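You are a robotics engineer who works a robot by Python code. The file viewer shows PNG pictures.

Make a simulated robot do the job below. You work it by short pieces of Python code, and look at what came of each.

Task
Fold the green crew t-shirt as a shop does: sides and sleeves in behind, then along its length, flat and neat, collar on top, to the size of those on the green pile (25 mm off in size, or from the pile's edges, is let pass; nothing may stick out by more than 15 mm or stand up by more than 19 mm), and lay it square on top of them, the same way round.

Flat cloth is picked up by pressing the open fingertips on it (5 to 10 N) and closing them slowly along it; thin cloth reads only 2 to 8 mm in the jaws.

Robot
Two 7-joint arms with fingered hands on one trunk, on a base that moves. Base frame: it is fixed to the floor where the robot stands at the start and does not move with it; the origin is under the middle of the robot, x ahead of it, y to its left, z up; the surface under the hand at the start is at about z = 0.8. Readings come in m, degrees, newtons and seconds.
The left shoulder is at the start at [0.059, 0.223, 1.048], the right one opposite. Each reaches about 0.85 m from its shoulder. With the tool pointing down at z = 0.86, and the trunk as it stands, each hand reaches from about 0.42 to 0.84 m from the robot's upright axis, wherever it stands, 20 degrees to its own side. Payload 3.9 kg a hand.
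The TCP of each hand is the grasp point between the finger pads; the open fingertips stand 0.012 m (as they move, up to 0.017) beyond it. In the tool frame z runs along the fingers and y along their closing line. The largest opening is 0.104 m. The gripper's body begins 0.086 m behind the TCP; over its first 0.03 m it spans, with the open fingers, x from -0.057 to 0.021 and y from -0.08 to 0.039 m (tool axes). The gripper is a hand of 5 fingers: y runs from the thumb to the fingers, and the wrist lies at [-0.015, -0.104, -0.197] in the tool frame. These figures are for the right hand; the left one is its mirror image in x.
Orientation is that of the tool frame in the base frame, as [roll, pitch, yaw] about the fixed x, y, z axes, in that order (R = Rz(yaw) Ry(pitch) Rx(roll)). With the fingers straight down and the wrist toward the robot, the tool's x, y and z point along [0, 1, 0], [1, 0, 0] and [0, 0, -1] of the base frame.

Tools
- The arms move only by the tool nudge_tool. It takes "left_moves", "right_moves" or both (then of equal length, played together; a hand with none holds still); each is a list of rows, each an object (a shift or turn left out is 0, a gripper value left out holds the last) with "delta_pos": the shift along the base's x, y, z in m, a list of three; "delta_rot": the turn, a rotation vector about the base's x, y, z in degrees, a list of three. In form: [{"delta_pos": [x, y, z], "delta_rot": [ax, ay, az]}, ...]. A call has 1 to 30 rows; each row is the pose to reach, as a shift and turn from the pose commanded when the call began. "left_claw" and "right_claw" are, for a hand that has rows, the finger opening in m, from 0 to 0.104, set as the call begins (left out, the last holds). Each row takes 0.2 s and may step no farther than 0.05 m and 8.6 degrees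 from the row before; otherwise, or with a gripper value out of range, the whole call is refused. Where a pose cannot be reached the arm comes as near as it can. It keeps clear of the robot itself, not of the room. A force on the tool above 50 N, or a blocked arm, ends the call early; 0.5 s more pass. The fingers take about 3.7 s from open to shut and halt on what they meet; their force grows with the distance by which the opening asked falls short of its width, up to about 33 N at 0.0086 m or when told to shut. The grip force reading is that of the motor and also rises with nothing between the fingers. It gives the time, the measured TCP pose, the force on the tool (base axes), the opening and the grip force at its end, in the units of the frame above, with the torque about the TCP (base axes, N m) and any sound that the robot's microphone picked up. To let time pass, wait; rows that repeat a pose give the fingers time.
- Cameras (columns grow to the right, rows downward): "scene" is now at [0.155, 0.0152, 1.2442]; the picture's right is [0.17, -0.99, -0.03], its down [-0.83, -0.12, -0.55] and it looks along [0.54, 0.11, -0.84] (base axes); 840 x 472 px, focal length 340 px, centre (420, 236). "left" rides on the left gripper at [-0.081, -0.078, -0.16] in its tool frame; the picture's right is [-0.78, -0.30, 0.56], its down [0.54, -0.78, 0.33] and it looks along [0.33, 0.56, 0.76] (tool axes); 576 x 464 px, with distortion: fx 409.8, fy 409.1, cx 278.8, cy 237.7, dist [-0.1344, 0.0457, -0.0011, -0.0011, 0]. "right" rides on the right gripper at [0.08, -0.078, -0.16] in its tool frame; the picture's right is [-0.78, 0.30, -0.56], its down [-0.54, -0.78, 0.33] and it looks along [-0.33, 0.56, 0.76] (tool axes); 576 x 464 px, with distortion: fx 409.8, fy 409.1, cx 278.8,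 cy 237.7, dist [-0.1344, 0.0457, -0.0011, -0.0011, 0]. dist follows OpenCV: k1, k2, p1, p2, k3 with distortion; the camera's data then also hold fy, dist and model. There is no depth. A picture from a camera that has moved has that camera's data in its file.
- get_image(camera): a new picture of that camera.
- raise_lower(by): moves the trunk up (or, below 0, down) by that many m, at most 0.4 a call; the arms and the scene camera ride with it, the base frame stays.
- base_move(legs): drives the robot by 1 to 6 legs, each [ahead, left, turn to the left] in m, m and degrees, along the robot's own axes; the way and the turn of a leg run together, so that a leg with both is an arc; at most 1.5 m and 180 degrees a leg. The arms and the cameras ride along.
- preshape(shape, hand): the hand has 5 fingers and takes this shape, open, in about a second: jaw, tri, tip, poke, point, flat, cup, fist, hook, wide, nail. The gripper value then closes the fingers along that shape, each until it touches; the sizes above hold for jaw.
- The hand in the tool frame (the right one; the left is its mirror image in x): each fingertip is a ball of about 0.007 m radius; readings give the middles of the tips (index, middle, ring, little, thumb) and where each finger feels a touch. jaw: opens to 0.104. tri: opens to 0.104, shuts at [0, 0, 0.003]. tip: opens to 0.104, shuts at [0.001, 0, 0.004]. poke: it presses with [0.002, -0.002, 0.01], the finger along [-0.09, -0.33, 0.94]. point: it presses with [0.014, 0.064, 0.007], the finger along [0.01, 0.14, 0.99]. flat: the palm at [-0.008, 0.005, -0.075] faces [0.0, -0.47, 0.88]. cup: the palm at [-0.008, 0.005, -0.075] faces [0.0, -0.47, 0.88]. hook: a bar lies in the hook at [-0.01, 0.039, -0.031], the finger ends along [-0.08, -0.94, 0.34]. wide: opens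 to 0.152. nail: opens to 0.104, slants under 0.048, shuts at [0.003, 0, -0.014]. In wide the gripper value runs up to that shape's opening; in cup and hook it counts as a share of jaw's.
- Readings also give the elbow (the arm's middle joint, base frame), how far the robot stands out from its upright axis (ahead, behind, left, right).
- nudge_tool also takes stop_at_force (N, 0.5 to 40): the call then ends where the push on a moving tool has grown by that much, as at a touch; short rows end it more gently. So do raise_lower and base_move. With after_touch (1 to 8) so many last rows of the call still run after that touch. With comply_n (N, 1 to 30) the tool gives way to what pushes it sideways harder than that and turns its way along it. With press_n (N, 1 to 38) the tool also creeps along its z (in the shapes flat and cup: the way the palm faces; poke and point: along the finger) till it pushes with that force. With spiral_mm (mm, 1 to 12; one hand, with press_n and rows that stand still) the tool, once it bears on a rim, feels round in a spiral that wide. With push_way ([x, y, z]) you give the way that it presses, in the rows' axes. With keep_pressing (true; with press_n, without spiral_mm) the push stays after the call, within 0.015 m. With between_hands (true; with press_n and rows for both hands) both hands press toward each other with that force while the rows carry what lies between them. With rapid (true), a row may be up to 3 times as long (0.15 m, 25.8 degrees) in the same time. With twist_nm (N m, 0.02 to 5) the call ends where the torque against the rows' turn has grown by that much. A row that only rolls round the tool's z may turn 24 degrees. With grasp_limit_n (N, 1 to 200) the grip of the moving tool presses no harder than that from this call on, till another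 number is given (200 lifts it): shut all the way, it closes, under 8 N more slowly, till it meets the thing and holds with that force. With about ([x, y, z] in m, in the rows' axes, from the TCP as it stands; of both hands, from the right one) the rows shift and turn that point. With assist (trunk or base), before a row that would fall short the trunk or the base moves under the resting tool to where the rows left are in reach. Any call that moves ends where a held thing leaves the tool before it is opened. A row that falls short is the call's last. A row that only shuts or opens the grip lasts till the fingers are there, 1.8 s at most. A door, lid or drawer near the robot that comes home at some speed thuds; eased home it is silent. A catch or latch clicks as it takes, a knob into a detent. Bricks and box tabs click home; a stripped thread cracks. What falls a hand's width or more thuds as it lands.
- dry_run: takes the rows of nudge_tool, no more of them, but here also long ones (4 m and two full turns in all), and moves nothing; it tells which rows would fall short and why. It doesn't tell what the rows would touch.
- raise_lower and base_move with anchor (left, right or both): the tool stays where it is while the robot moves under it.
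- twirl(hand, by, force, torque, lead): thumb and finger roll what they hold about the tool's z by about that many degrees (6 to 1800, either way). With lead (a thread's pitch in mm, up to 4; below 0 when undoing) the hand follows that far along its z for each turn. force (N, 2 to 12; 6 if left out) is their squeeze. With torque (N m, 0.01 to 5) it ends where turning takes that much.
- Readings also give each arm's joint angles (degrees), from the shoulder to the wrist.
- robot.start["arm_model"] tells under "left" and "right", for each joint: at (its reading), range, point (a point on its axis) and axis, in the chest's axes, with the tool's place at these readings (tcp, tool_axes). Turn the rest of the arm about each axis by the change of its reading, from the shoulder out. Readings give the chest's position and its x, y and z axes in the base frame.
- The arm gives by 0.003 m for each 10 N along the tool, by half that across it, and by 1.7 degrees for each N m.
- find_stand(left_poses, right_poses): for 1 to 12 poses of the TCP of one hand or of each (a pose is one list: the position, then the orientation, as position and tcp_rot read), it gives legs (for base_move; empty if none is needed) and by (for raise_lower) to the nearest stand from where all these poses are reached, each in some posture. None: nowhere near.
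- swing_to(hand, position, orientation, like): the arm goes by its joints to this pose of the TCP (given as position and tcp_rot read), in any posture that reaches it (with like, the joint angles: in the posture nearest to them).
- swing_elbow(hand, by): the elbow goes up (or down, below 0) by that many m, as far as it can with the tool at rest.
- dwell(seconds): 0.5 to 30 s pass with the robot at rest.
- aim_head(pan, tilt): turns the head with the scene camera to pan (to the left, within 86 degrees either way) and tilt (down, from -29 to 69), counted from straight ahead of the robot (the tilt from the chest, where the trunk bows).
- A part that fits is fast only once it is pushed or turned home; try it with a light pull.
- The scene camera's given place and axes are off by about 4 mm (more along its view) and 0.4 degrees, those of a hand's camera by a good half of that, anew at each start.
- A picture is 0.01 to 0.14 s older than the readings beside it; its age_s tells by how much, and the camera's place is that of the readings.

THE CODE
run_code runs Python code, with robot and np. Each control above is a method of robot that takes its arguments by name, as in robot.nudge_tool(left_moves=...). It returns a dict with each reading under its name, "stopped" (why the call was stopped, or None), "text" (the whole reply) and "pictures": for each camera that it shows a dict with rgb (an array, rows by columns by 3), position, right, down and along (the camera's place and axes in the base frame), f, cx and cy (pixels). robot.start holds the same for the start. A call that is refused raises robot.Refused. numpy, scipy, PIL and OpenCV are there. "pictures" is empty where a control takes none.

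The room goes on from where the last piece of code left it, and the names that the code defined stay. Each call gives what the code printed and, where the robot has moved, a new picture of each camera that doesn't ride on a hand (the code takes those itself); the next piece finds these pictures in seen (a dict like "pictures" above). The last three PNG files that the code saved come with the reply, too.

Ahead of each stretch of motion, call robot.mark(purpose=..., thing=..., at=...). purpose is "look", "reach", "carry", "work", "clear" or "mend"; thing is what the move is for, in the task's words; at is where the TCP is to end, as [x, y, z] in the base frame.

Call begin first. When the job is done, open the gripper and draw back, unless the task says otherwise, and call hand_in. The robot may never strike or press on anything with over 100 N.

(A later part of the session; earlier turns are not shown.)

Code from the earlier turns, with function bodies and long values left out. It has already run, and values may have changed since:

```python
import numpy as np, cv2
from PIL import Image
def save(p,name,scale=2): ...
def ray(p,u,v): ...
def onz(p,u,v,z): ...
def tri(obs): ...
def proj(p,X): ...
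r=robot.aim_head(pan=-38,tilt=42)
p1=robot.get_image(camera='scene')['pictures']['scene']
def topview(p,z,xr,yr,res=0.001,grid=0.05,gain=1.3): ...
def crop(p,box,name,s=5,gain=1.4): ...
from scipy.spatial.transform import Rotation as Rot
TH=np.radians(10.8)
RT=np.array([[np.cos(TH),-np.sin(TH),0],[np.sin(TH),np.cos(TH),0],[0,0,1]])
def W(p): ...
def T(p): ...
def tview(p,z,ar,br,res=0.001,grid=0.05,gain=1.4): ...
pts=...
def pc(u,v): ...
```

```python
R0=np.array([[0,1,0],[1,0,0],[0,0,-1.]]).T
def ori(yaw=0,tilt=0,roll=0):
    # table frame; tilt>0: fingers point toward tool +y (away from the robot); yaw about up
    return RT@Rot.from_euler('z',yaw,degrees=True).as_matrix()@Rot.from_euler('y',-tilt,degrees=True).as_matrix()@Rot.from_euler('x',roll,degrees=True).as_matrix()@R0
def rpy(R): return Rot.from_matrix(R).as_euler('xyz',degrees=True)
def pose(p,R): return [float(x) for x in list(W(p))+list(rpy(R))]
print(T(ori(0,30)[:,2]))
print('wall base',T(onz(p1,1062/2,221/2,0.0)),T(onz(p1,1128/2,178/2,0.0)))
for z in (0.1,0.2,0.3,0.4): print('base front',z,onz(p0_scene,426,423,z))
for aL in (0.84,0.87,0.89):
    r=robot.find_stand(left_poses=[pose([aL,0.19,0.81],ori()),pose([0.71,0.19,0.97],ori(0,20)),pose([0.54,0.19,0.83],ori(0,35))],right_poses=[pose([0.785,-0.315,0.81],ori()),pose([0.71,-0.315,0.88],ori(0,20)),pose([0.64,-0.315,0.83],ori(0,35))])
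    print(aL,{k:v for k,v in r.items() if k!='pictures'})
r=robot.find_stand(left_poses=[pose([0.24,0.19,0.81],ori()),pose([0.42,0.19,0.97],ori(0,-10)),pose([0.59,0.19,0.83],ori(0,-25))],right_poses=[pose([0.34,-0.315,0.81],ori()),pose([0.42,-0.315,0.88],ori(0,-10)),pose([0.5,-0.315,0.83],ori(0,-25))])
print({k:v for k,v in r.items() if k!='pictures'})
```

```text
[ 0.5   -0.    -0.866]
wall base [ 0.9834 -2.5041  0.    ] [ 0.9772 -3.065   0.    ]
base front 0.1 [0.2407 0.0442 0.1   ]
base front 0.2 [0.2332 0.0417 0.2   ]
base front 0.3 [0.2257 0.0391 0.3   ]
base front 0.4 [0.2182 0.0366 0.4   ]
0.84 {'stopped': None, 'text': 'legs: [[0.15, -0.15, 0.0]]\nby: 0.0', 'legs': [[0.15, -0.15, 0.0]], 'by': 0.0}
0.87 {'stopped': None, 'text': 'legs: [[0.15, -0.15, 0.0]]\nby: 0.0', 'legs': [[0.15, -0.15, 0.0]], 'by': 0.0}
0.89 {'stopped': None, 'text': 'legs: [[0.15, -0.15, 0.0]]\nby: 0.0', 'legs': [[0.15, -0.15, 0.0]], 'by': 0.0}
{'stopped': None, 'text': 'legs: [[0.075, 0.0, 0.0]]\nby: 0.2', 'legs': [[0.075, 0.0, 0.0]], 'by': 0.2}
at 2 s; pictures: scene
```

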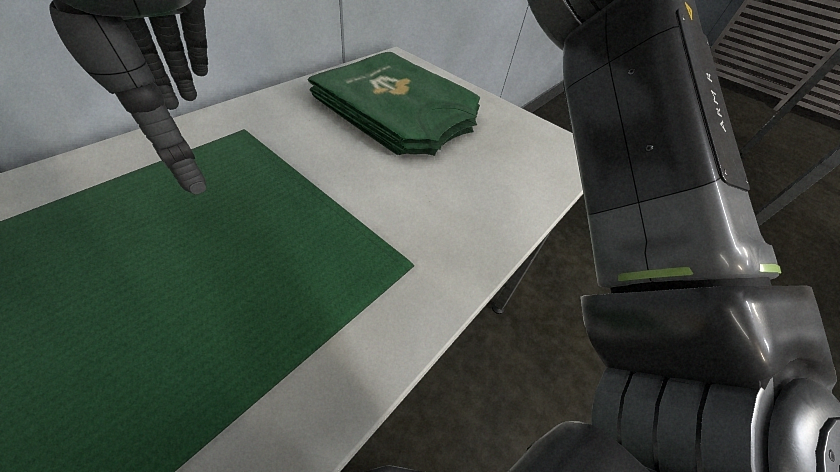

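```python
robot.mark(purpose="look",thing="green crew t-shirt and table edge",at=[0.4342,-0.049,1.0806])
r=robot.aim_head(pan=0,tilt=56)
p2=robot.get_image(camera='scene')['pictures']['scene']
print({k:v for k,v in p2.items() if k!='rgb'})
crop(p2,(0,0,840,472),'s2.png',2,1.6)
print(onz(p2,420,471,0.8))
last=r
```

```text
{'position': array([0.1454, 0.0016, 1.2337]), 'right': array([ 0.0008, -1.    ,  0.0011]), 'down': array([-0.9128, -0.0012, -0.4083]), 'along': array([ 0.4083, -0.0006, -0.9128]), 'f': 340.5, 'cx': 420.0, 'cy': 236.0, 'age_s': 0.049}
[0.0649 0.0011 0.8   ]
at 3 s; pictures: scene, s2.png
```

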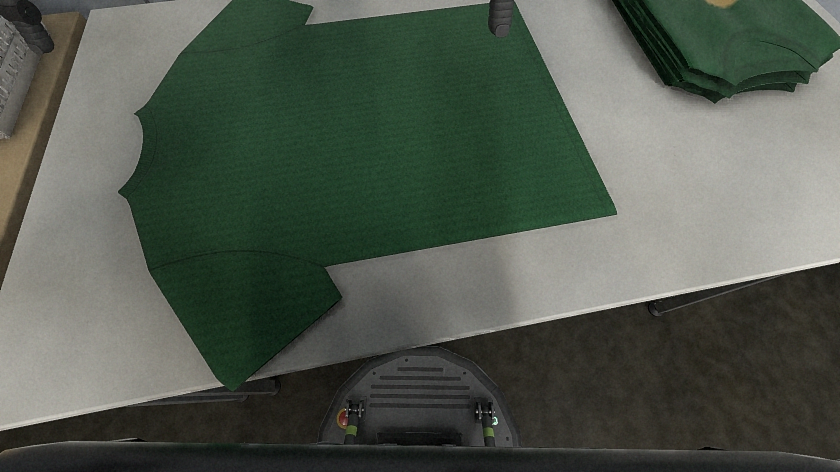

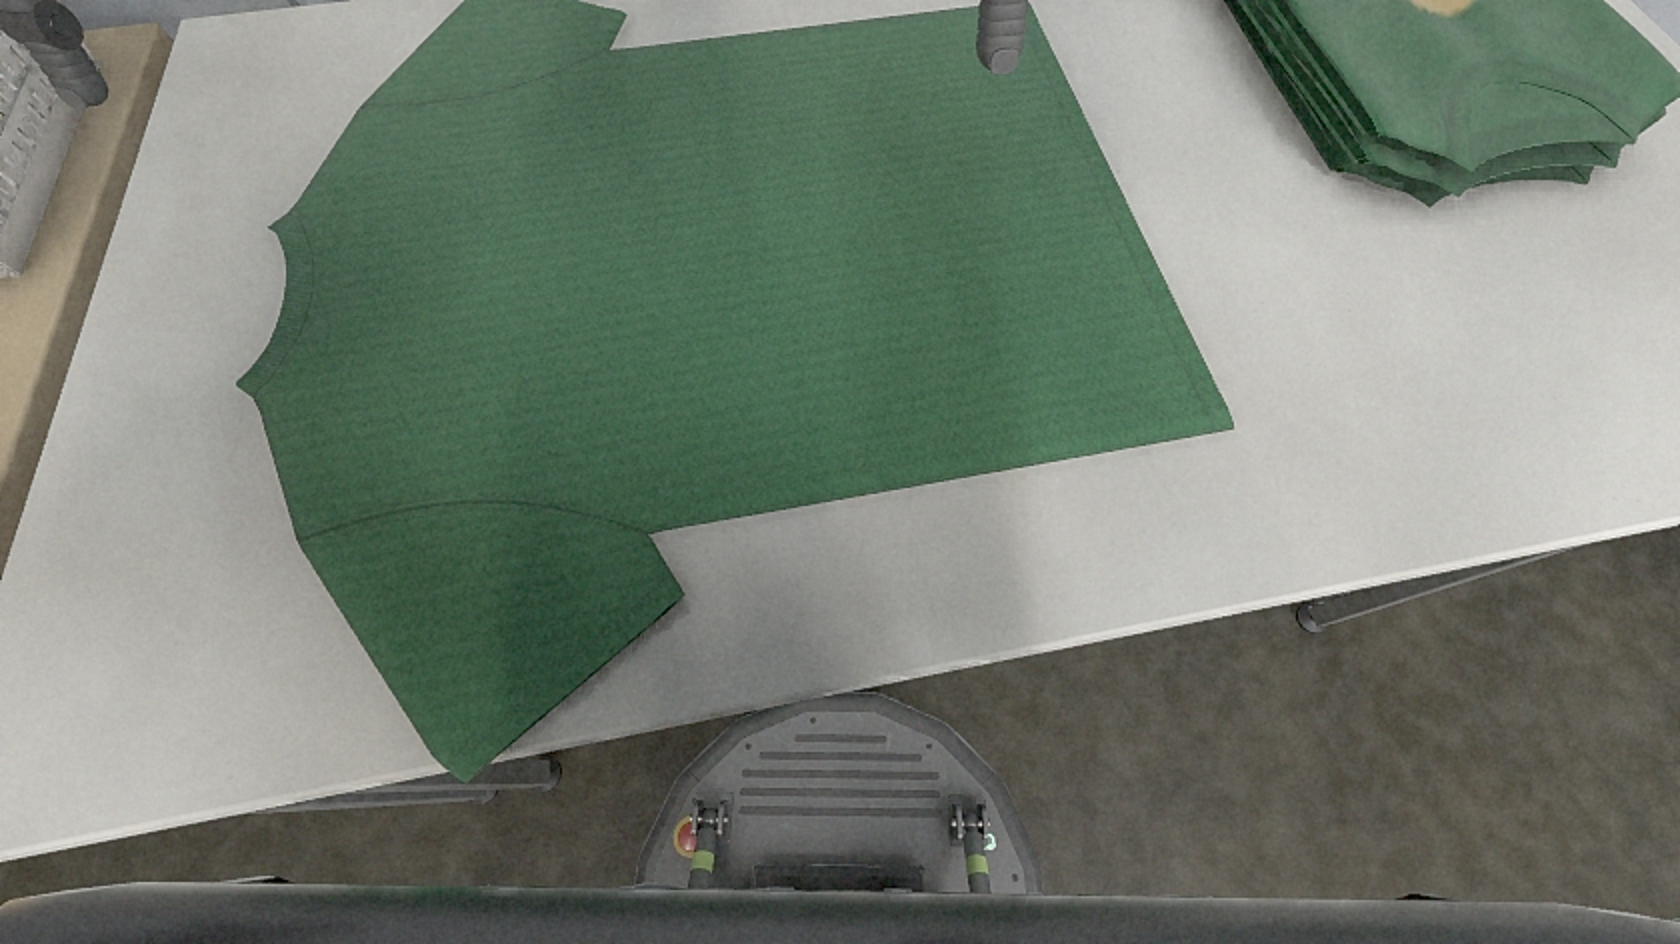

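```python
from scipy.optimize import least_squares
AM=robot.start['arm_model']
def fk(h,q):
    m=AM[h]; R=np.eye(3); t=np.zeros(3); pts=[]
    for i in range(7):
        ax=np.array(m['axis'][i]);ax=ax/np.linalg.norm(ax); pt=np.array(m['point'][i])
        pts.append(R@pt+t)
        Ri=Rot.from_rotvec(ax*np.radians(q[i]-m['at'][i])).as_matrix()
        t=R@(pt-Ri@pt)+t; R=R@Ri
    return R@np.array(m['tcp'])+t, R@np.array(m['tool_axes']).T, pts
def chest(stand,dz=0,c0=(0.020,0.0,1.0541),bow=9.9):
    a,b,hd=stand
    Rb=RT@Rot.from_euler('z',hd,degrees=True).as_matrix()
    return W([a,b,0])+Rb@(np.array(c0)+[0,0,dz]), Rb@Rot.from_euler('y',bow,degrees=True).as_matrix()
def ik(h,p,R,ch,q0=None,w=0.002):
    cp,cR=ch; pc_=cR.T@(W(p)-cp); Rc=cR.T@R
    rg=np.array(AM[h]['range']); q0=np.array(AM[h]['at'] if q0 is None else q0,float)
    q0=np.clip(q0,rg[:,0]+1.01,rg[:,1]-1.01)
    def f(q):
        pp,RR,_=fk(h,q)
        return np.r_[(pp-pc_)*100,Rot.from_matrix(RR@Rc.T).as_rotvec()*20,(q-q0)*w]
    s=least_squares(f,q0,bounds=(rg[:,0]+1,rg[:,1]-1))
    e=f(s.x); pts=fk(h,s.x)[2]
    return s.x,np.linalg.norm(e[:3])*10,np.degrees(np.linalg.norm(e[3:6])/20),T(cp+cR@pts[3])
def chain(h,poses,ch,q0=None,pr=True):
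    for p,R in poses:
        q0,ep,er,el=ik(h,p,R,ch,q0)
        if pr: print(h,np.round(p,3),'err %.1fmm %.1fdeg'%(ep,er),np.round(q0).astype(int),'elbow',np.round(el,2))
    return q0
ch=chest((0.09,-0.05,0))
chain('left',[([0.7,0.19,0.95],ori()),([0.85,0.19,0.81],ori()),([0.88,0.19,0.81],ori()),([0.71,0.19,0.97],ori(0,20)),([0.54,0.19,0.83],ori(0,35))],ch)
chain('right',[([0.6,-0.25,0.95],ori()),([0.785,-0.315,0.81],ori()),([0.71,-0.315,0.88],ori(0,20)),([0.64,-0.315,0.83],ori(0,35))],ch)
for st in [(-0.15,-0.05,0),(-0.22,-0.05,0)]:
    ch=chest(st);print(st)
    chain('left',[([0.24,0.19,0.81],ori()),([0.42,0.19,0.97],ori(0,-10)),([0.59,0.19,0.83],ori(0,-25))],ch)
    chain('right',[([0.34,-0.315,0.81],ori()),([0.42,-0.315,0.88],ori(0,-10)),([0.5,-0.315,0.83],ori(0,-25))],ch)
for k,(u,v) in {'hemN':(1234,428),'pitN':(651,533),'cuffN_lo':(683,595),'cuffN_hi':(467,783),'shN':(299,540),'colN':(236,383),'colF':(268,227),'shF':(360,107),'cuffF_lo':(627,14),'pitF':(611,49),'tabN1':(0,861),'tabN2':(1679,527)}.items(): print(k,T(onz(p2,u/2-.25,v/2-.25,0.80)))
```

```text
left [0.7  0.19 0.95] err 0.0mm 0.0deg [ 96  47 -67  94  63 -84  43] elbow [0.39 0.4  1.04]
left [0.85 0.19 0.81] err 0.0mm 0.0deg [ 89  23 -71  44  59 -58  22] elbow [0.45 0.28 1.  ]
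left [0.88 0.19 0.81] err 0.1mm 0.0deg [ 93  10 -67  15  64 -52   5] elbow [0.47 0.21 1.02]
left [0.71 0.19 0.97] err 0.0mm 0.0deg [ 85  51 -57 108  43 -76  49] elbow [0.36 0.42 1.  ]
left [0.54 0.19 0.83] err 10.0mm 0.8deg [ 51  74 -71 143 -14 -67  90] elbow [0.22 0.48 0.97]
right [ 0.6  -0.25  0.95] err 0.0mm 0.0deg [ 116   54  -90  117 -109   81 -115] elbow [ 0.35 -0.53  1.11]
right [ 0.785 -0.315  0.81 ] err 0.0mm 0.0deg [  98   40  -95   71 -112   54 -140] elbow [ 0.41 -0.47  1.04]
right [ 0.71  -0.315  0.88 ] err 0.0mm 0.0deg [  96   59  -88  109 -142   56 -114] elbow [ 0.33 -0.55  1.03]
right [ 0.64  -0.315  0.83 ] err 4.3mm 3.3deg [  18   20    3  126 -163   61 -171] elbow [ 0.21 -0.39  0.75]
(-0.15, -0.05, 0)
left [0.24 0.19 0.81] err 2.9mm 0.8deg [ 74  73 -73 143  46 -78  72] elbow [0.01 0.48 1.01]
left [0.42 0.19 0.97] err 0.0mm 0.0deg [ 99  45 -64  93  71 -96  42] elbow [0.15 0.39 1.05]
left [0.59 0.19 0.83] err 18.1mm 5.7deg [ 99   6 -67   7  67 -74   1] elbow [0.24 0.19 1.05]
right [ 0.34  -0.315  0.81 ] err 0.0mm 0.0deg [ 103   67 -102  123 -128   64 -113] elbow [ 0.05 -0.57  1.05]
right [ 0.42  -0.315  0.88 ] err 0.0mm 0.0deg [ 109   53  -95   97 -103   73 -134] elbow [ 0.12 -0.52  1.08]
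right [ 0.5   -0.315  0.83 ] err 0.0mm 0.0deg [ 101   30  -92   52  -93   78 -158] elbow [ 0.2  -0.42  1.05]
(-0.22, -0.05, 0)
left [0.24 0.19 0.81] err 0.0mm 0.0deg [ 75  66 -71 130  47 -77  65] elbow [-0.02  0.46  0.99]
left [0.42 0.19 0.97] err 0.0mm 0.0deg [100  36 -65  73  67 -92  32] elbow [0.11 0.35 1.06]
left [0.59 0.19 0.83] err 51.1mm 15.5deg [ 98   6 -66   7  64 -64   2] elbow [0.17 0.19 1.05]
right [ 0.34  -0.315  0.81 ] err 0.0mm 0.0deg [ 102   59 -100  108 -123   60 -120] elbow [ 0.03 -0.54  1.05]
right [ 0.42  -0.315  0.88 ] err 0.0mm 0.0deg [ 107   43  -93   77 -101   71 -144] elbow [ 0.09 -0.48  1.08]
right [ 0.5   -0.315  0.83 ] err 12.0mm 4.2deg [ 101   15  -93   22  -90   74 -171] elbow [ 0.16 -0.34  1.05]
hemN [ 0.3154 -0.3469  0.8   ]
pitN [0.3136 0.0709 0.8   ]
cuffN_lo [0.2674 0.0538 0.8   ]
cuffN_hi [0.1803 0.187  0.8   ]
shN [0.3524 0.302  0.8   ]
colN [0.4883 0.3639 0.8   ]
colF [0.6417 0.3634 0.8   ]
shF [0.7764 0.3022 0.8   ]
cuffF_lo [0.8656 0.0535 0.8   ]
pitF [0.8152 0.0719 0.8   ]
tabN1 [0.1883 0.4403 0.8   ]
tabN2 [ 0.1888 -0.6105  0.8   ]
at 3 s; pictures: none, as the robot has not moved
```

```python
from scipy.spatial.transform import Slerp
from scipy.interpolate import CubicSpline
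def cur(h,r=None):
    r=r or last
    return T(r[h+'_position']),Rot.from_euler('xyz',r[h+'_tcp_rot'],degrees=True).as_matrix()
def brief(r):
    print('t',r.get('time_s'),'stopped',r['stopped'])
    for h in ('left','right'):
        if h+'_position' not in r: continue
        p,R=cur(h,r); M=RT.T@R@R0.T
        print(' ',h,p,'yaw,tilt,roll',np.round(Rot.from_matrix(M).as_euler('ZYX',degrees=True)*[1,-1,1],1),'F',np.round(T(r[h+'_ft_force']),1),'w',r[h+'_grip_width'],'gf',r[h+'_grip_force'],'q',np.round(r[h+'_joint angles']).astype(int))
    known=('time_s','left_','right_','trunk travel','robot x','stands out','chest ','head pan')
    for l in r['text'].split('\n'):
        if not l.startswith(known) or 'touch' in l or 'sound' in l: print('  |',l)
def rows(path,base):
    p0,Rb=base
    return [{'delta_pos':[float(x) for x in W(np.array(p)-p0)],'delta_rot':[float(x) for x in Rot.from_matrix(R@Rb.T).as_rotvec(degrees=True)]} for p,R in path]
CMD={}
def go(L=None,R=None,lc=None,rc=None,dry=False,usecmd=False,**kw):
    global last
    a={}
    for h,P,c in (('left',L,lc),('right',R,rc)):
        if P is not None:
            a[h+'_moves']=rows(P,CMD[h] if usecmd and h in CMD else cur(h))
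            if c is not None and not dry: a[h+'_claw']=c
    if dry:
        r=robot.dry_run(**a); print(r['text']); return r
    r=robot.nudge_tool(**a,**kw); last=r
    for h,P in (('left',L),('right',R)):
        if P is not None: CMD[h]=(np.array(P[-1][0],float),P[-1][1])
    brief(r); return r
def spline(keys,n,ease=True,ts=None):
    P=np.array([k[0] for k in keys],float); Rs=Rot.from_matrix([k[1] for k in keys])
    if ts is None:
        d=np.linalg.norm(np.diff(P,axis=0),axis=1)+0.3*np.array([(Rs[i+1]*Rs[i].inv()).magnitude() for i in range(len(keys)-1)])+1e-6
        ts=np.r_[0,np.cumsum(d)]/d.sum()
    u=np.arange(1,n+1)/n
    if ease: u=0.5*u+0.5*(3*u*u-2*u**3)
    u=np.clip(u,0,1); ts=np.array(ts,float); ts[-1]=1
    cs=CubicSpline(ts,P,bc_type='natural'); sl=Slerp(ts,Rs)
    return [(cs(x),sl(x).as_matrix()) for x in u]
def stand_now():
    x,y,hd=last['robot x, y, heading']; p=T([x,y,0]); return p[0],p[1],hd-10.8
def drive(a,b,hd,**kw):
    global last
    a0,b0,h0=stand_now(); h=np.radians(h0); d=np.array([a-a0,b-b0])
    leg=[float(d[0]*np.cos(h)+d[1]*np.sin(h)),float(-d[0]*np.sin(h)+d[1]*np.cos(h)),float(hd-h0)]
    print('leg',leg)
    r=robot.base_move(legs=[leg],**kw); last=r; brief(r); print('stand',stand_now()); return r
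def pic(c): return robot.get_image(camera=c)['pictures'][c]
def hands(name='hands.png',s=1.5,gain=1.5):
    global pL,pR
    pL=pic('left');pR=pic('right')
    im=np.hstack([pL['rgb'],pR['rgb']]); im=np.clip(255*(im/255.)**(1/gain),0,255).astype(np.uint8)
    Image.fromarray(im).resize((int(im.shape[1]*s),int(im.shape[0]*s)),Image.BICUBIC).save(name)
ch=chest((0.075,-0.06,-15))
chain('left',[([0.7,0.19,0.95],ori()),([0.895,0.18,0.86],ori()),([0.895,0.18,0.81],ori()),([0.71,0.18,0.97],ori(0,10)),([0.54,0.19,0.83],ori(0,10)),([0.46,0.19,0.82],ori(0,-15))],ch)
chain('right',[([0.6,-0.25,0.95],ori()),([0.78,-0.312,0.81],ori()),([0.71,-0.315,0.88],ori(0,10)),([0.64,-0.315,0.83],ori(0,10)),([0.57,-0.315,0.82],ori(0,-15))],ch)
robot.mark(purpose="reach",thing="green crew t-shirt, far sleeve and far hem corner",at=[float(x) for x in W([0.893,0.18,0.81])])
drive(0.075,-0.06,-15)
Lp=spline([cur('left'),([0.80,0.19,0.95],ori(-3)),([0.89,0.18,0.86],ori())],12)
Rp=spline([cur('right'),([0.69,-0.28,0.96],ori(-3)),([0.778,-0.312,0.86],ori())],12)
r=go(Lp,Rp,dry=True)
```

```text
left [0.7  0.19 0.95] err 0.0mm 0.0deg [ 93  71 -63 103  66 -84  44] elbow [0.39 0.4  1.04]
left [0.895 0.18  0.86 ] err 0.0mm 0.0deg [ 93  39 -68  41  63 -62  17] elbow [0.5  0.25 1.02]
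left [0.895 0.18  0.81 ] err 0.0mm 0.0deg [ 88  38 -68  40  62 -57  17] elbow [0.49 0.25 1.  ]
left [0.71 0.18 0.97] err 0.0mm 0.0deg [ 92  72 -62 109  59 -79  49] elbow [0.38 0.4  1.04]
left [0.54 0.19 0.83] err 6.4mm 1.5deg [ 80  98 -82 143  38 -62  76] elbow [0.25 0.46 1.06]
left [0.46 0.19 0.82] err 3.4mm 1.0deg [ 83  97 -77 143  70 -76  64] elbow [0.25 0.46 1.06]
right [ 0.6  -0.25  0.95] err 0.0mm 0.0deg [ 113   29  -90  100 -108   75 -121] elbow [ 0.31 -0.5   1.12]
right [ 0.78  -0.312  0.81 ] err 0.0mm 0.0deg [  96    8  -90   40 -106   52 -157] elbow [ 0.38 -0.4   1.03]
right [ 0.71  -0.315  0.88 ] err 0.0mm 0.0deg [  99   29  -87   82 -124   57 -132] elbow [ 0.32 -0.5   1.05]
right [ 0.64  -0.315  0.83 ] err 0.0mm 0.0deg [  93   38  -89  101 -135   59 -120] elbow [ 0.28 -0.54  1.02]
right [ 0.57  -0.315  0.82 ] err 0.0mm 0.0deg [  97   36  -87   97 -109   76 -132] elbow [ 0.29 -0.53  1.03]
leg [0.08388530132788537, -0.040537290795711445, -4.1]
t 4.9 stopped None
  left [0.6033 0.1329 1.0415] yaw,tilt,roll [-14.8  -0.1  -0.1] F [0.1 0.1 0.1] w 0.1037 gf 0.2 q [104  69 -56 115  81 -98  42]
  right [ 0.4796 -0.2172  1.0812] yaw,tilt,roll [-14.9  -0.1  -0.2] F [ 0.1 -0.   0. ] w 0.1037 gf 0.0 q [131  28 -79 111 -92 100 -97]
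stand (np.float64(0.07476757098036232), np.float64(-0.060074123628201866), -14.700000000000001)
every row is in reach
left fingertips at the last pose, as now bent (base frame): [[0.898, 0.347, 0.858], [0.896, 0.364, 0.857], [0.894, 0.381, 0.861], [0.888, 0.395, 0.88], [0.782, 0.331, 0.859]]
right fingertips at the last pose, as now bent (base frame): [[0.878, -0.145, 0.858], [0.882, -0.162, 0.857], [0.885, -0.179, 0.861], [0.886, -0.194, 0.88], [0.764, -0.173, 0.859]]
at 5 s; pictures: scene
```

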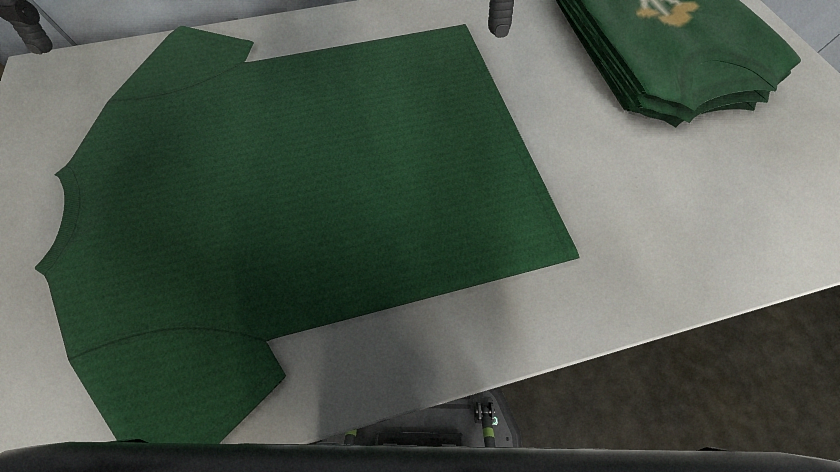

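```python
p3=pic('scene')
for k,(u,v) in {'hemN':(579,258),'hemF':(465,24.5),'pitF':(246,62),'cuffF_lo':(253,41),'cuffF_hi':(181,26),'colF':(55,175)}.items(): print(k,T(onz(p3,u,v,0.80)))
r=go(Lp,Rp,0.045,0.045)
print(r['left_fingertips'],r['right_fingertips'])
hands()
```

```text
hemN [ 0.3145 -0.3448  0.8   ]
hemF [ 0.8124 -0.3432  0.8   ]
pitF [0.8148 0.0718 0.8   ]
cuffF_lo [0.8685 0.0561 0.8   ]
cuffF_hi [0.947  0.1875 0.8   ]
colF [0.6401 0.3645 0.8   ]
t 8.5 stopped None
  left [0.8895 0.1781 0.8614] yaw,tilt,roll [-0.2  0.1  0.1] F [ 0.1 -0.1  0. ] w 0.0456 gf 0.0 q [ 91  40 -64  46  59 -64  19]
  right [ 0.7781 -0.3131  0.8602] yaw,tilt,roll [ 0.2 -0.2  0.2] F [0. 0. 0.] w 0.0456 gf 0.1 q [ 100   10  -87   44 -105   57 -158]
  | left joints allow a turn about the tool's z of: [30.0, -50.0]
  | right joints allow a turn about the tool's z of: [50.0, 0.0]
[[-0.0058, 0.03, 0.004], [0.0106, 0.0293, 0.0038], [0.027, 0.0299, -0.0002], [0.0419, 0.0334, -0.0118], [-0.0004, -0.0304, 0.0031]] [[0.0063, 0.0294, 0.0037], [-0.011, 0.0303, 0.0037], [-0.0271, 0.0301, 0.0001], [-0.0433, 0.0331, -0.0117], [0.0001, -0.0302, 0.0031]]
at 8 s; pictures: scene, hands.png
```

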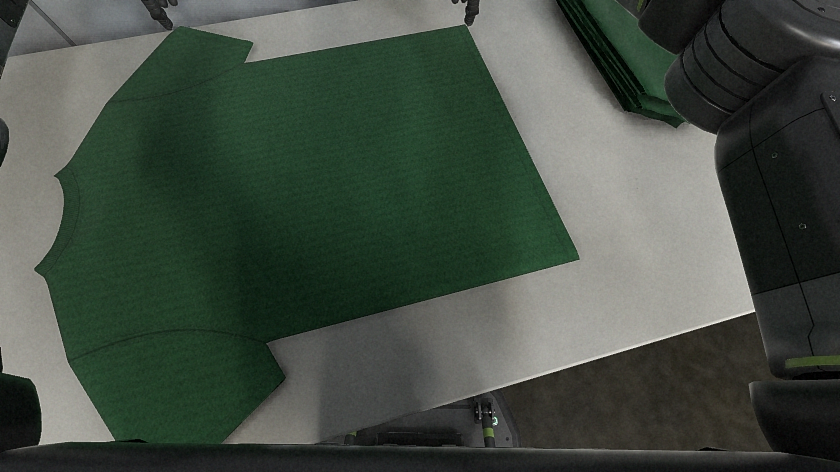

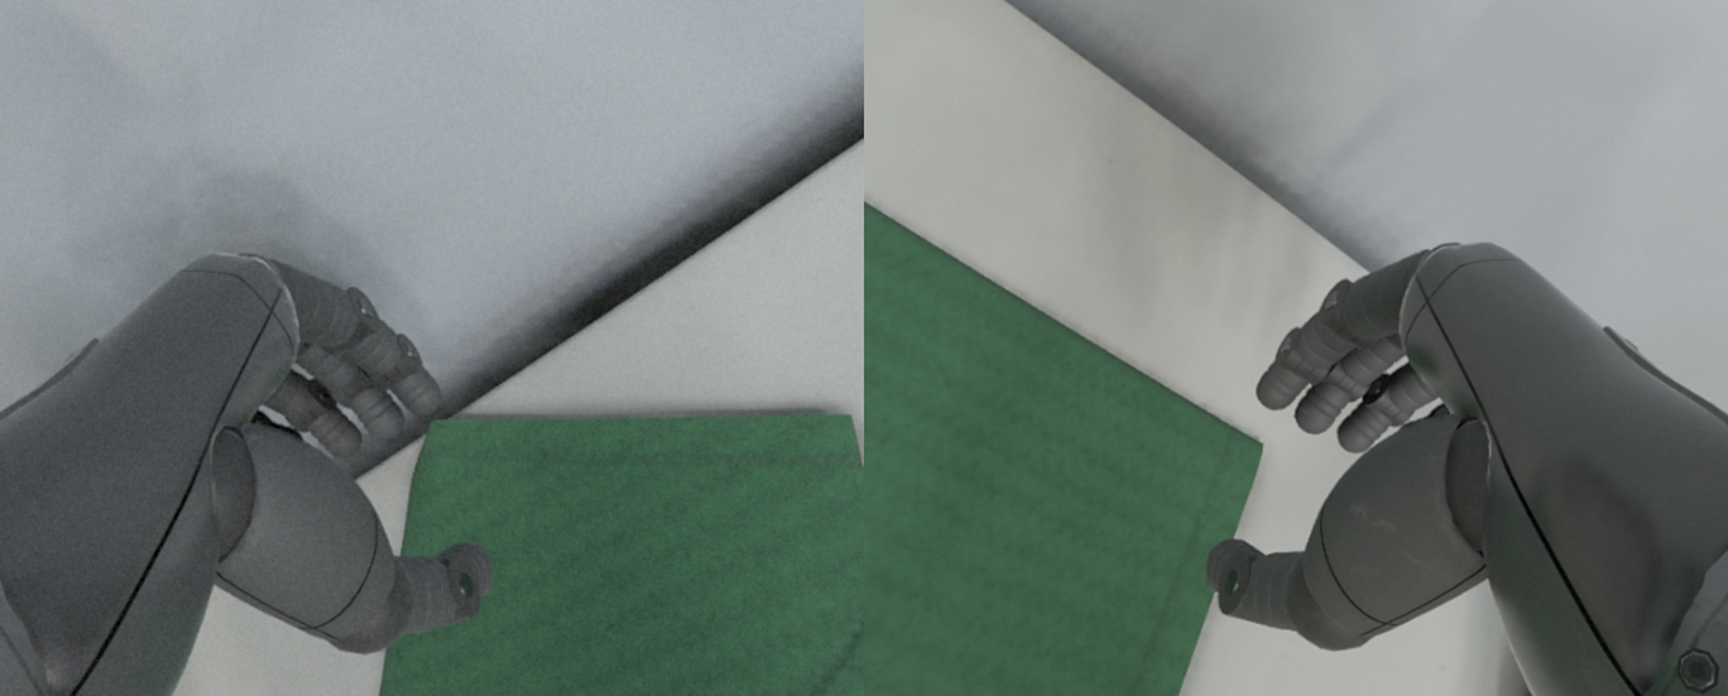

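```python
for z in (0.795,0.80,0.805):
    print(z,T(onz(pR,(1262-864)/1.5,443/1.5,z)),T(onz(pR,0,203/1.5,z)),'|',T(onz(pL,432/1.5,420/1.5,z)),T(onz(pL,850/1.5,415/1.5,z)),T(onz(pL,600/1.5,315/1.5,z)))
X,res=tri([(pR,(1262-864)/1.5,443/1.5),(p0_right,477/1.5,234/1.5)]);print(T(X),res)
X,res=tri([(pL,850/1.5,415/1.5),(p0_right,146/1.5,7/1.5),(p0_left,532/1.5,114/1.5)]);print(T(X),res)
a=tview(pL,0.802,(0.75,1.0),(0.03,0.33),0.0004,0.01);b=tview(pR,0.802,(0.67,0.92),(-0.42,-0.17),0.0004,0.01)
Image.fromarray(np.hstack([a[:625],b[:625]])).save('tv.png')
```

```text
0.795 [ 0.8175 -0.336   0.795 ] [ 0.8132 -0.1547  0.795 ] | [0.9428 0.202  0.795 ] [0.8584 0.062  0.795 ] [0.9412 0.114  0.795 ]
0.8 [ 0.8148 -0.3337  0.8   ] [ 0.8106 -0.1564  0.8   ] | [0.9399 0.1997 0.8   ] [0.8574 0.0628 0.8   ] [0.9383 0.1137 0.8   ]
0.805 [ 0.8122 -0.3314  0.805 ] [ 0.8081 -0.1582  0.805 ] | [0.937  0.1973 0.805 ] [0.8563 0.0635 0.805 ] [0.9354 0.1133 0.805 ]
[ 0.8164 -0.3353  0.7969] [np.float64(0.0002066840615099319), np.float64(0.00020668406150998683)]
[0.8585 0.063  0.7976] [np.float64(0.0008551047506082276), np.float64(0.0010968230024690068), np.float64(0.0018488992559755346)]
at 8 s; pictures: tv.png
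```

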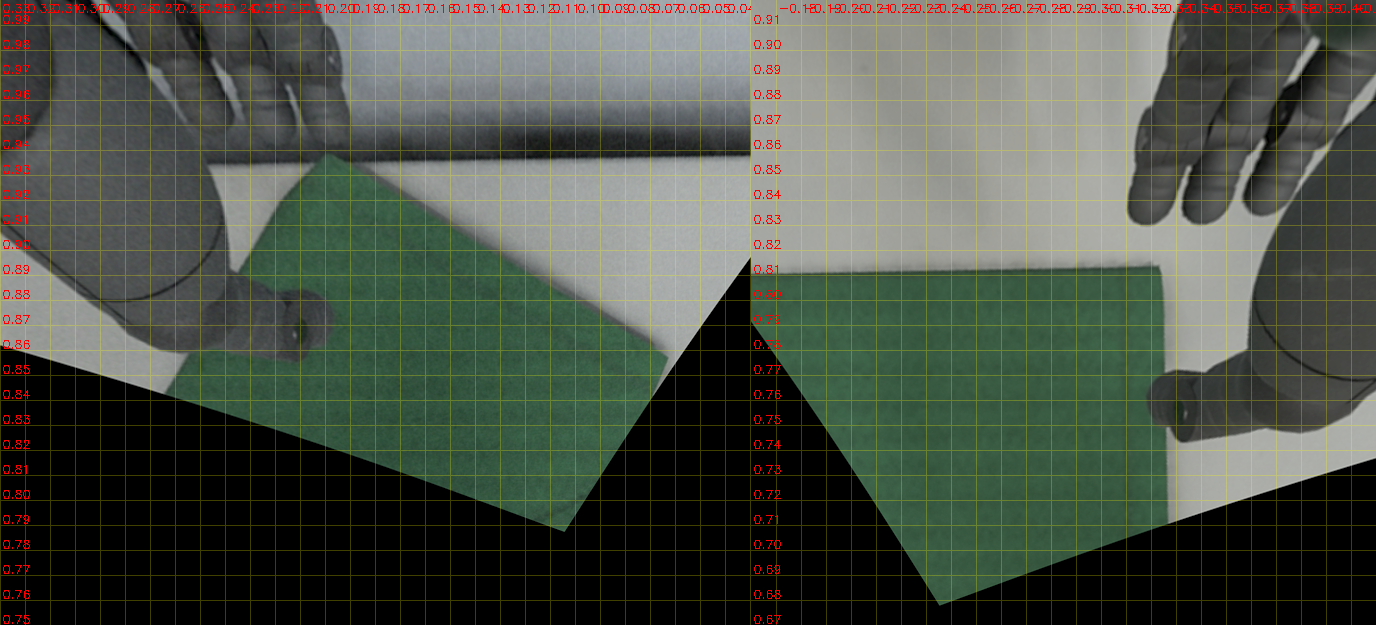

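```python
go(spline([cur('left'),([0.890,0.190,0.820],ori())],3),spline([cur('right'),([0.778,-0.311,0.820],ori())],3))
r=go([cur('left')]*8,[cur('right')]*8,press_n=7)
print(r['text'])
hands()
```

```text
t 9.5 stopped None
  left [0.8902 0.1908 0.8194] yaw,tilt,roll [ 0.3 -0.1  0. ] F [ 0.1 -0.  -0.2] w 0.0456 gf 0.0 q [ 87  40 -64  44  59 -60  18]
  right [ 0.7774 -0.311   0.8201] yaw,tilt,roll [-0.3  0.2  0.1] F [-0.2 -0.5  0.1] w 0.0456 gf 0.1 q [  97   10  -89   45 -108   53 -154]
  | left joints allow a turn about the tool's z of: [30.0, -50.0]
  | right joints allow a turn about the tool's z of: [50.0, -10.0]
t 11.7 stopped None
  left [0.8909 0.1898 0.813 ] yaw,tilt,roll [ 0.3  0.2 -0.1] F [0.5 0.5 8.6] w 0.0433 gf 0.0 q [ 86  39 -63  42  59 -58  18]
  right [ 0.7777 -0.3108  0.8122] yaw,tilt,roll [-0.3  0.2  0.2] F [0.5 0.  8.6] w 0.0452 gf 0.1 q [  96    9  -89   43 -107   52 -156]
  | left joints allow a turn about the tool's z of: [30.0, -50.0]
  | right joints allow a turn about the tool's z of: [50.0, -10.0]
time_s: 11.7
left_position: [0.8395, 0.3534, 0.813]
left_tcp_rot: [179.8, 0.1, 101.1]
left_ft_force: [0.4, 0.6, 8.6]
left_mean force: [0.35, 0.32, 4.98]
left_moment: [0.02, 0.09, 0.02]
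left_grip_width: 0.0433
left_grip_force: 0.0
left_shape: jaw
left_fingertips: [[-0.0074, 0.03, 0.004], [0.0117, 0.0292, 0.0038], [0.027, 0.0299, -0.0002], [0.0419, 0.0334, -0.0118], [-0.0004, -0.0304, 0.0031]]
left_joint angles: [86.3, 39.4, -63.2, 42.4, 59.1, -58.4, 17.6]
left_elbow: [0.429, 0.349, 0.996]
right_position: [0.8222, -0.1596, 0.8122]
right_tcp_rot: [179.8, -0.2, 100.5]
right_ft_force: [0.5, 0.1, 8.6]
right_mean force: [0.26, 0.03, 4.88]
right_moment: [-0.04, 0.26, 0.01]
right_grip_width: 0.0452
right_grip_force: 0.1
right_shape: jaw
right_fingertips: [[0.0063, 0.0294, 0.0037], [-0.011, 0.0303, 0.0037], [-0.0271, 0.0301, 0.0001], [-0.0433, 0.0331, -0.0117], [0.0001, -0.0302, 0.0031]]
right_joint angles: [95.7, 9.2, -89.1, 42.8, -107.2, 52.4, -155.6]
right_elbow: [0.448, -0.327, 1.026]
left joints allow a turn about the tool's z of: [30.0, -50.0]
right joints allow a turn about the tool's z of: [50.0, -10.0]
trunk travel left (down, up): [-0.173, 0.219]
robot x, y, heading: [0.0847, -0.045, -3.9]
stands out: [0.81, 0.42, 0.52, 0.32]
chest position: [0.1033, -0.0447, 1.0549]
chest axes: [[0.9829, -0.0699, -0.1704], [0.0708, 0.9975, -0.0009], [0.17, -0.0112, 0.9854]]
head pan, tilt: [0.1, 56.0]
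at 12 s; pictures: scene, hands.png
```

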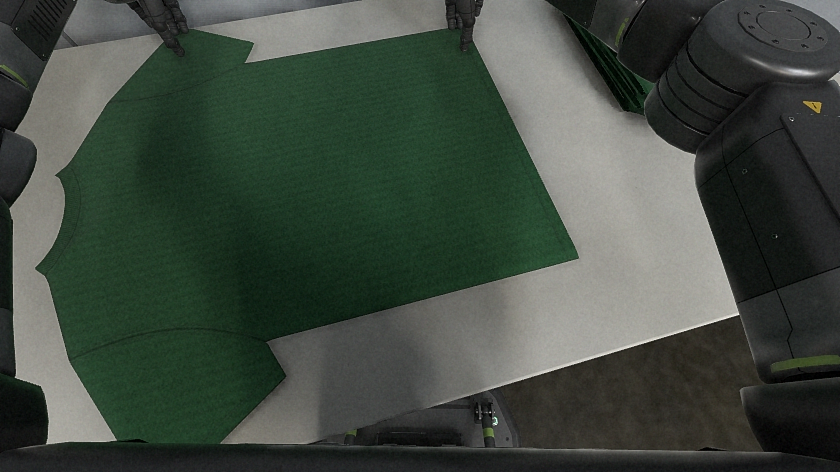

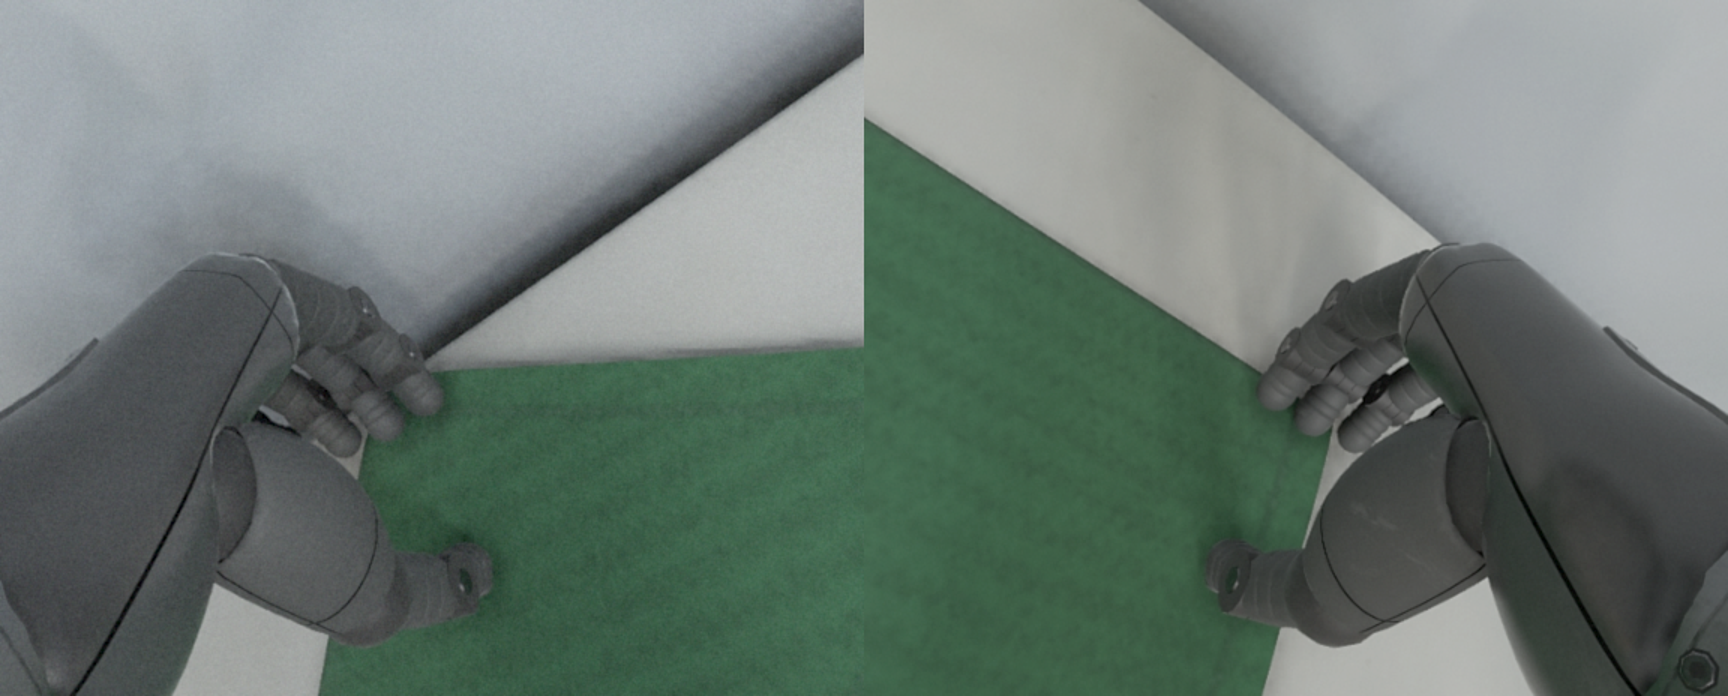

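```python
p4=pic('scene')
robot.mark(purpose="work",thing="green crew t-shirt, pinch far sleeve and hem corner",at=[float(x) for x in W([0.871,0.19,0.813])])
def pinch_rows(h,shift,dtilt=0,n=8):
    p,R=cur(h); out=[]
    ax=R[:,0]
    for i in range(1,n+1):
        f=min(1,i/7)
        out.append((p+np.array(shift)*f,Rot.from_rotvec(ax*np.radians(-dtilt)*min(1,i/2)).as_matrix()@R))
    return out
r=go(pinch_rows('left',[-0.018,0,0],-0.5),pinch_rows('right',[-0.018,0,0],-1.5),0.0,0.0,press_n=7)
print(r['left_fingertips'],r['right_fingertips'],r['left_moment'],r['right_moment'])
hands()
```

```text
t 14.1 stopped None
  left [0.8729 0.1894 0.8132] yaw,tilt,roll [ 0.2 -0.  -0.1] F [ 0.7 -0.3  8.2] w 0.0 gf 0.0 q [ 84  44 -63  52  58 -60  22]
  right [ 0.76   -0.3106  0.8133] yaw,tilt,roll [-0.2 -1.2  0.1] F [-0.3  0.6  8. ] w 0.0 gf 32.9 q [  96   13  -90   50 -108   55 -152]
  | left joints allow a turn about the tool's z of: [40.0, -60.0]
  | right joints allow a turn about the tool's z of: [60.0, -10.0]
[[-0.0063, 0.0053, 0.004], [0.0112, 0.0007, 0.0044], [0.0267, 0.0003, 0.0005], [0.0426, 0.0022, -0.0115], [0.0007, -0.0113, 0.0037]] [[0.0062, 0.005, 0.0056], [-0.0104, 0.0052, 0.0048], [-0.0278, 0.0003, 0.001], [-0.0433, 0.0022, -0.0118], [0.0006, -0.0109, 0.0054]] [0.04, 0.03, 0.01] [0.02, 0.04, 0.0]
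at 15 s; pictures: scene, hands.png
```

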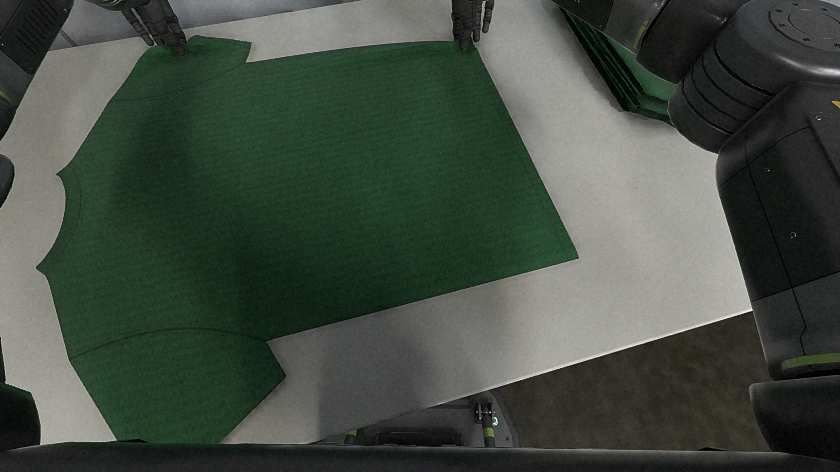

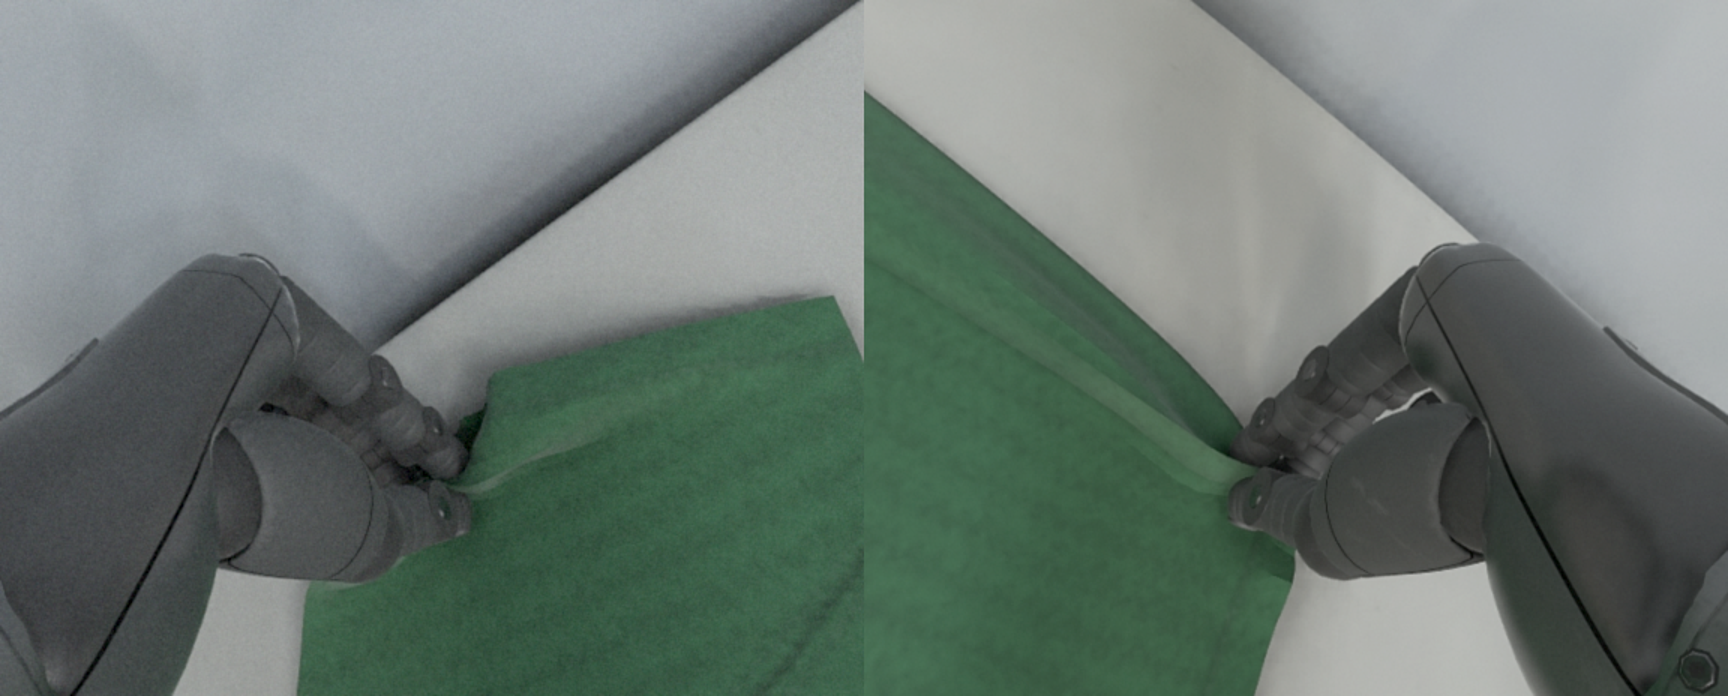

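```python
print(last['text'])
crop(pL,(220,220,400,400),'c1.png',5,1.8)
crop(pR,(180,220,360,400),'c2.png',5,1.8)
```

```text
time_s: 14.1
left_position: [0.8219, 0.3496, 0.8132]
left_tcp_rot: [-180.0, 0.1, 101.0]
left_ft_force: [0.8, -0.2, 8.2]
left_moment: [0.04, 0.03, 0.01]
left_grip_width: 0.0
left_grip_force: 0.0
left_shape: jaw
left_fingertips: [[-0.0063, 0.0053, 0.004], [0.0112, 0.0007, 0.0044], [0.0267, 0.0003, 0.0005], [0.0426, 0.0022, -0.0115], [0.0007, -0.0113, 0.0037]]
left_joint angles: [84.2, 43.8, -63.1, 51.8, 58.0, -60.4, 22.5]
left_elbow: [0.414, 0.37, 0.991]
right_position: [0.8047, -0.1627, 0.8133]
right_tcp_rot: [-178.8, -0.1, 100.6]
right_ft_force: [-0.4, 0.5, 8.0]
right_moment: [0.02, 0.04, 0.0]
right_grip_width: 0.0
right_grip_force: 32.9
right_shape: jaw
right_fingertips: [[0.0062, 0.005, 0.0056], [-0.0104, 0.0052, 0.0048], [-0.0278, 0.0003, 0.001], [-0.0433, 0.0022, -0.0118], [0.0006, -0.0109, 0.0054]]
right_joint angles: [96.3, 12.8, -90.0, 50.2, -108.2, 54.6, -151.6]
right_elbow: [0.444, -0.346, 1.029]
left joints allow a turn about the tool's z of: [40.0, -60.0]
right joints allow a turn about the tool's z of: [60.0, -10.0]
trunk travel left (down, up): [-0.173, 0.219]
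robot x, y, heading: [0.0847, -0.045, -3.9]
stands out: [0.78, 0.42, 0.51, 0.34]
chest position: [0.1033, -0.0446, 1.0549]
chest axes: [[0.9829, -0.0698, -0.1704], [0.0707, 0.9975, -0.0009], [0.17, -0.0111, 0.9854]]
head pan, tilt: [0.1, 56.0]
at 15 s; pictures: c1.png, c2.png
```

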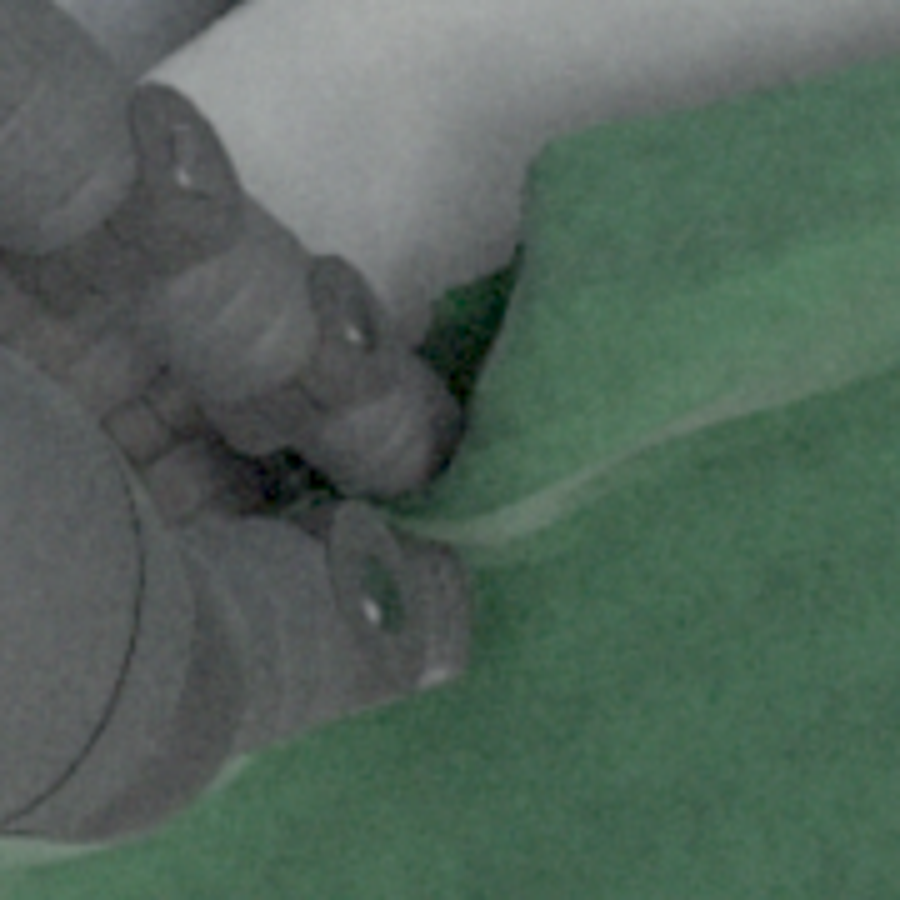

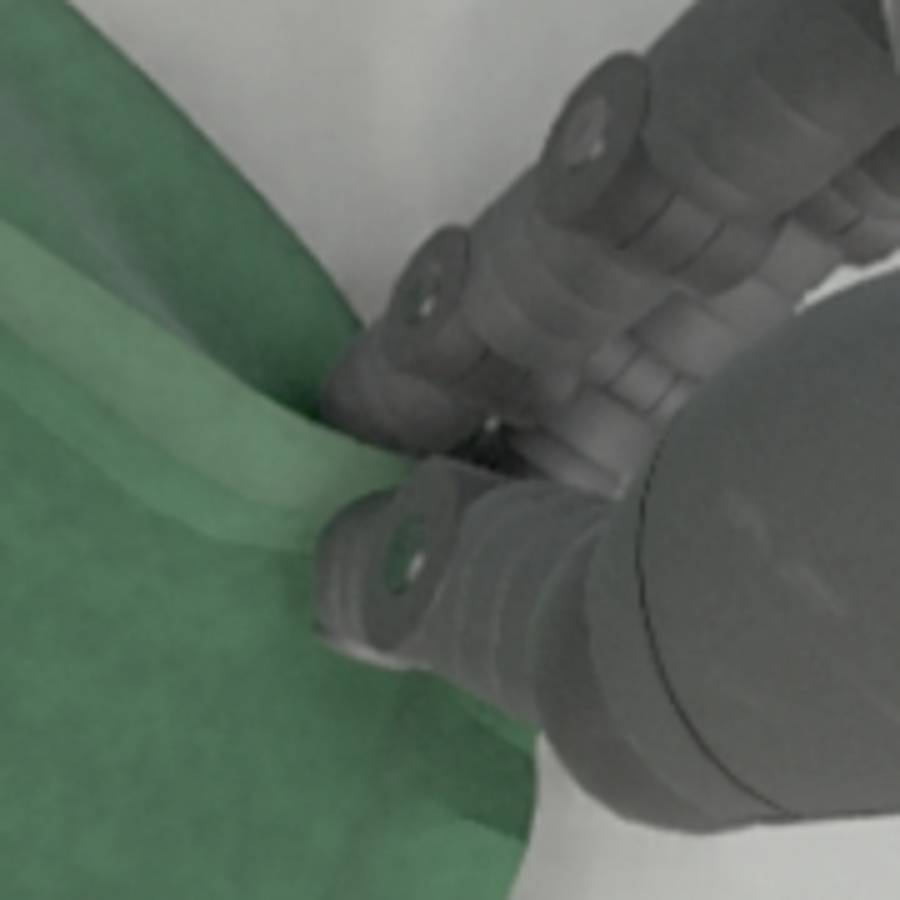

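```python
robot.mark(purpose="work",thing="green crew t-shirt, fold far side and sleeve in",at=[float(x) for x in W([0.55,0.19,0.825])])
Lp=spline([cur('left'),([0.845,0.19,0.86],ori(0,3)),([0.78,0.192,0.925],ori(0,8)),([0.735,0.193,0.95],ori(0,12))],8)
Rp=spline([cur('right'),([0.755,-0.311,0.832],ori(0,3)),([0.735,-0.312,0.853],ori(0,8)),([0.718,-0.313,0.862],ori(0,12))],8)
r=go(Lp,Rp)
hands()
```

```text
t 16.8 stopped None
  left [0.7336 0.1939 0.9443] yaw,tilt,roll [-0.1 11.5 -0. ] F [ 0.1 -0.5 -0.3] w 0.0 gf 33.5 q [ 82  71 -56 105  54 -74  46]
  right [ 0.717  -0.3134  0.8571] yaw,tilt,roll [ 0.  11.9 -0.1] F [0.4 0.8 0.4] w 0.0 gf 33.6 q [  99   29  -92   82 -127   52 -128]
  | left joints allow a turn about the tool's z of: [180.0, -150.0]
  | right joints allow a turn about the tool's z of: [110.0, -20.0]
at 18 s; pictures: scene, hands.png
```

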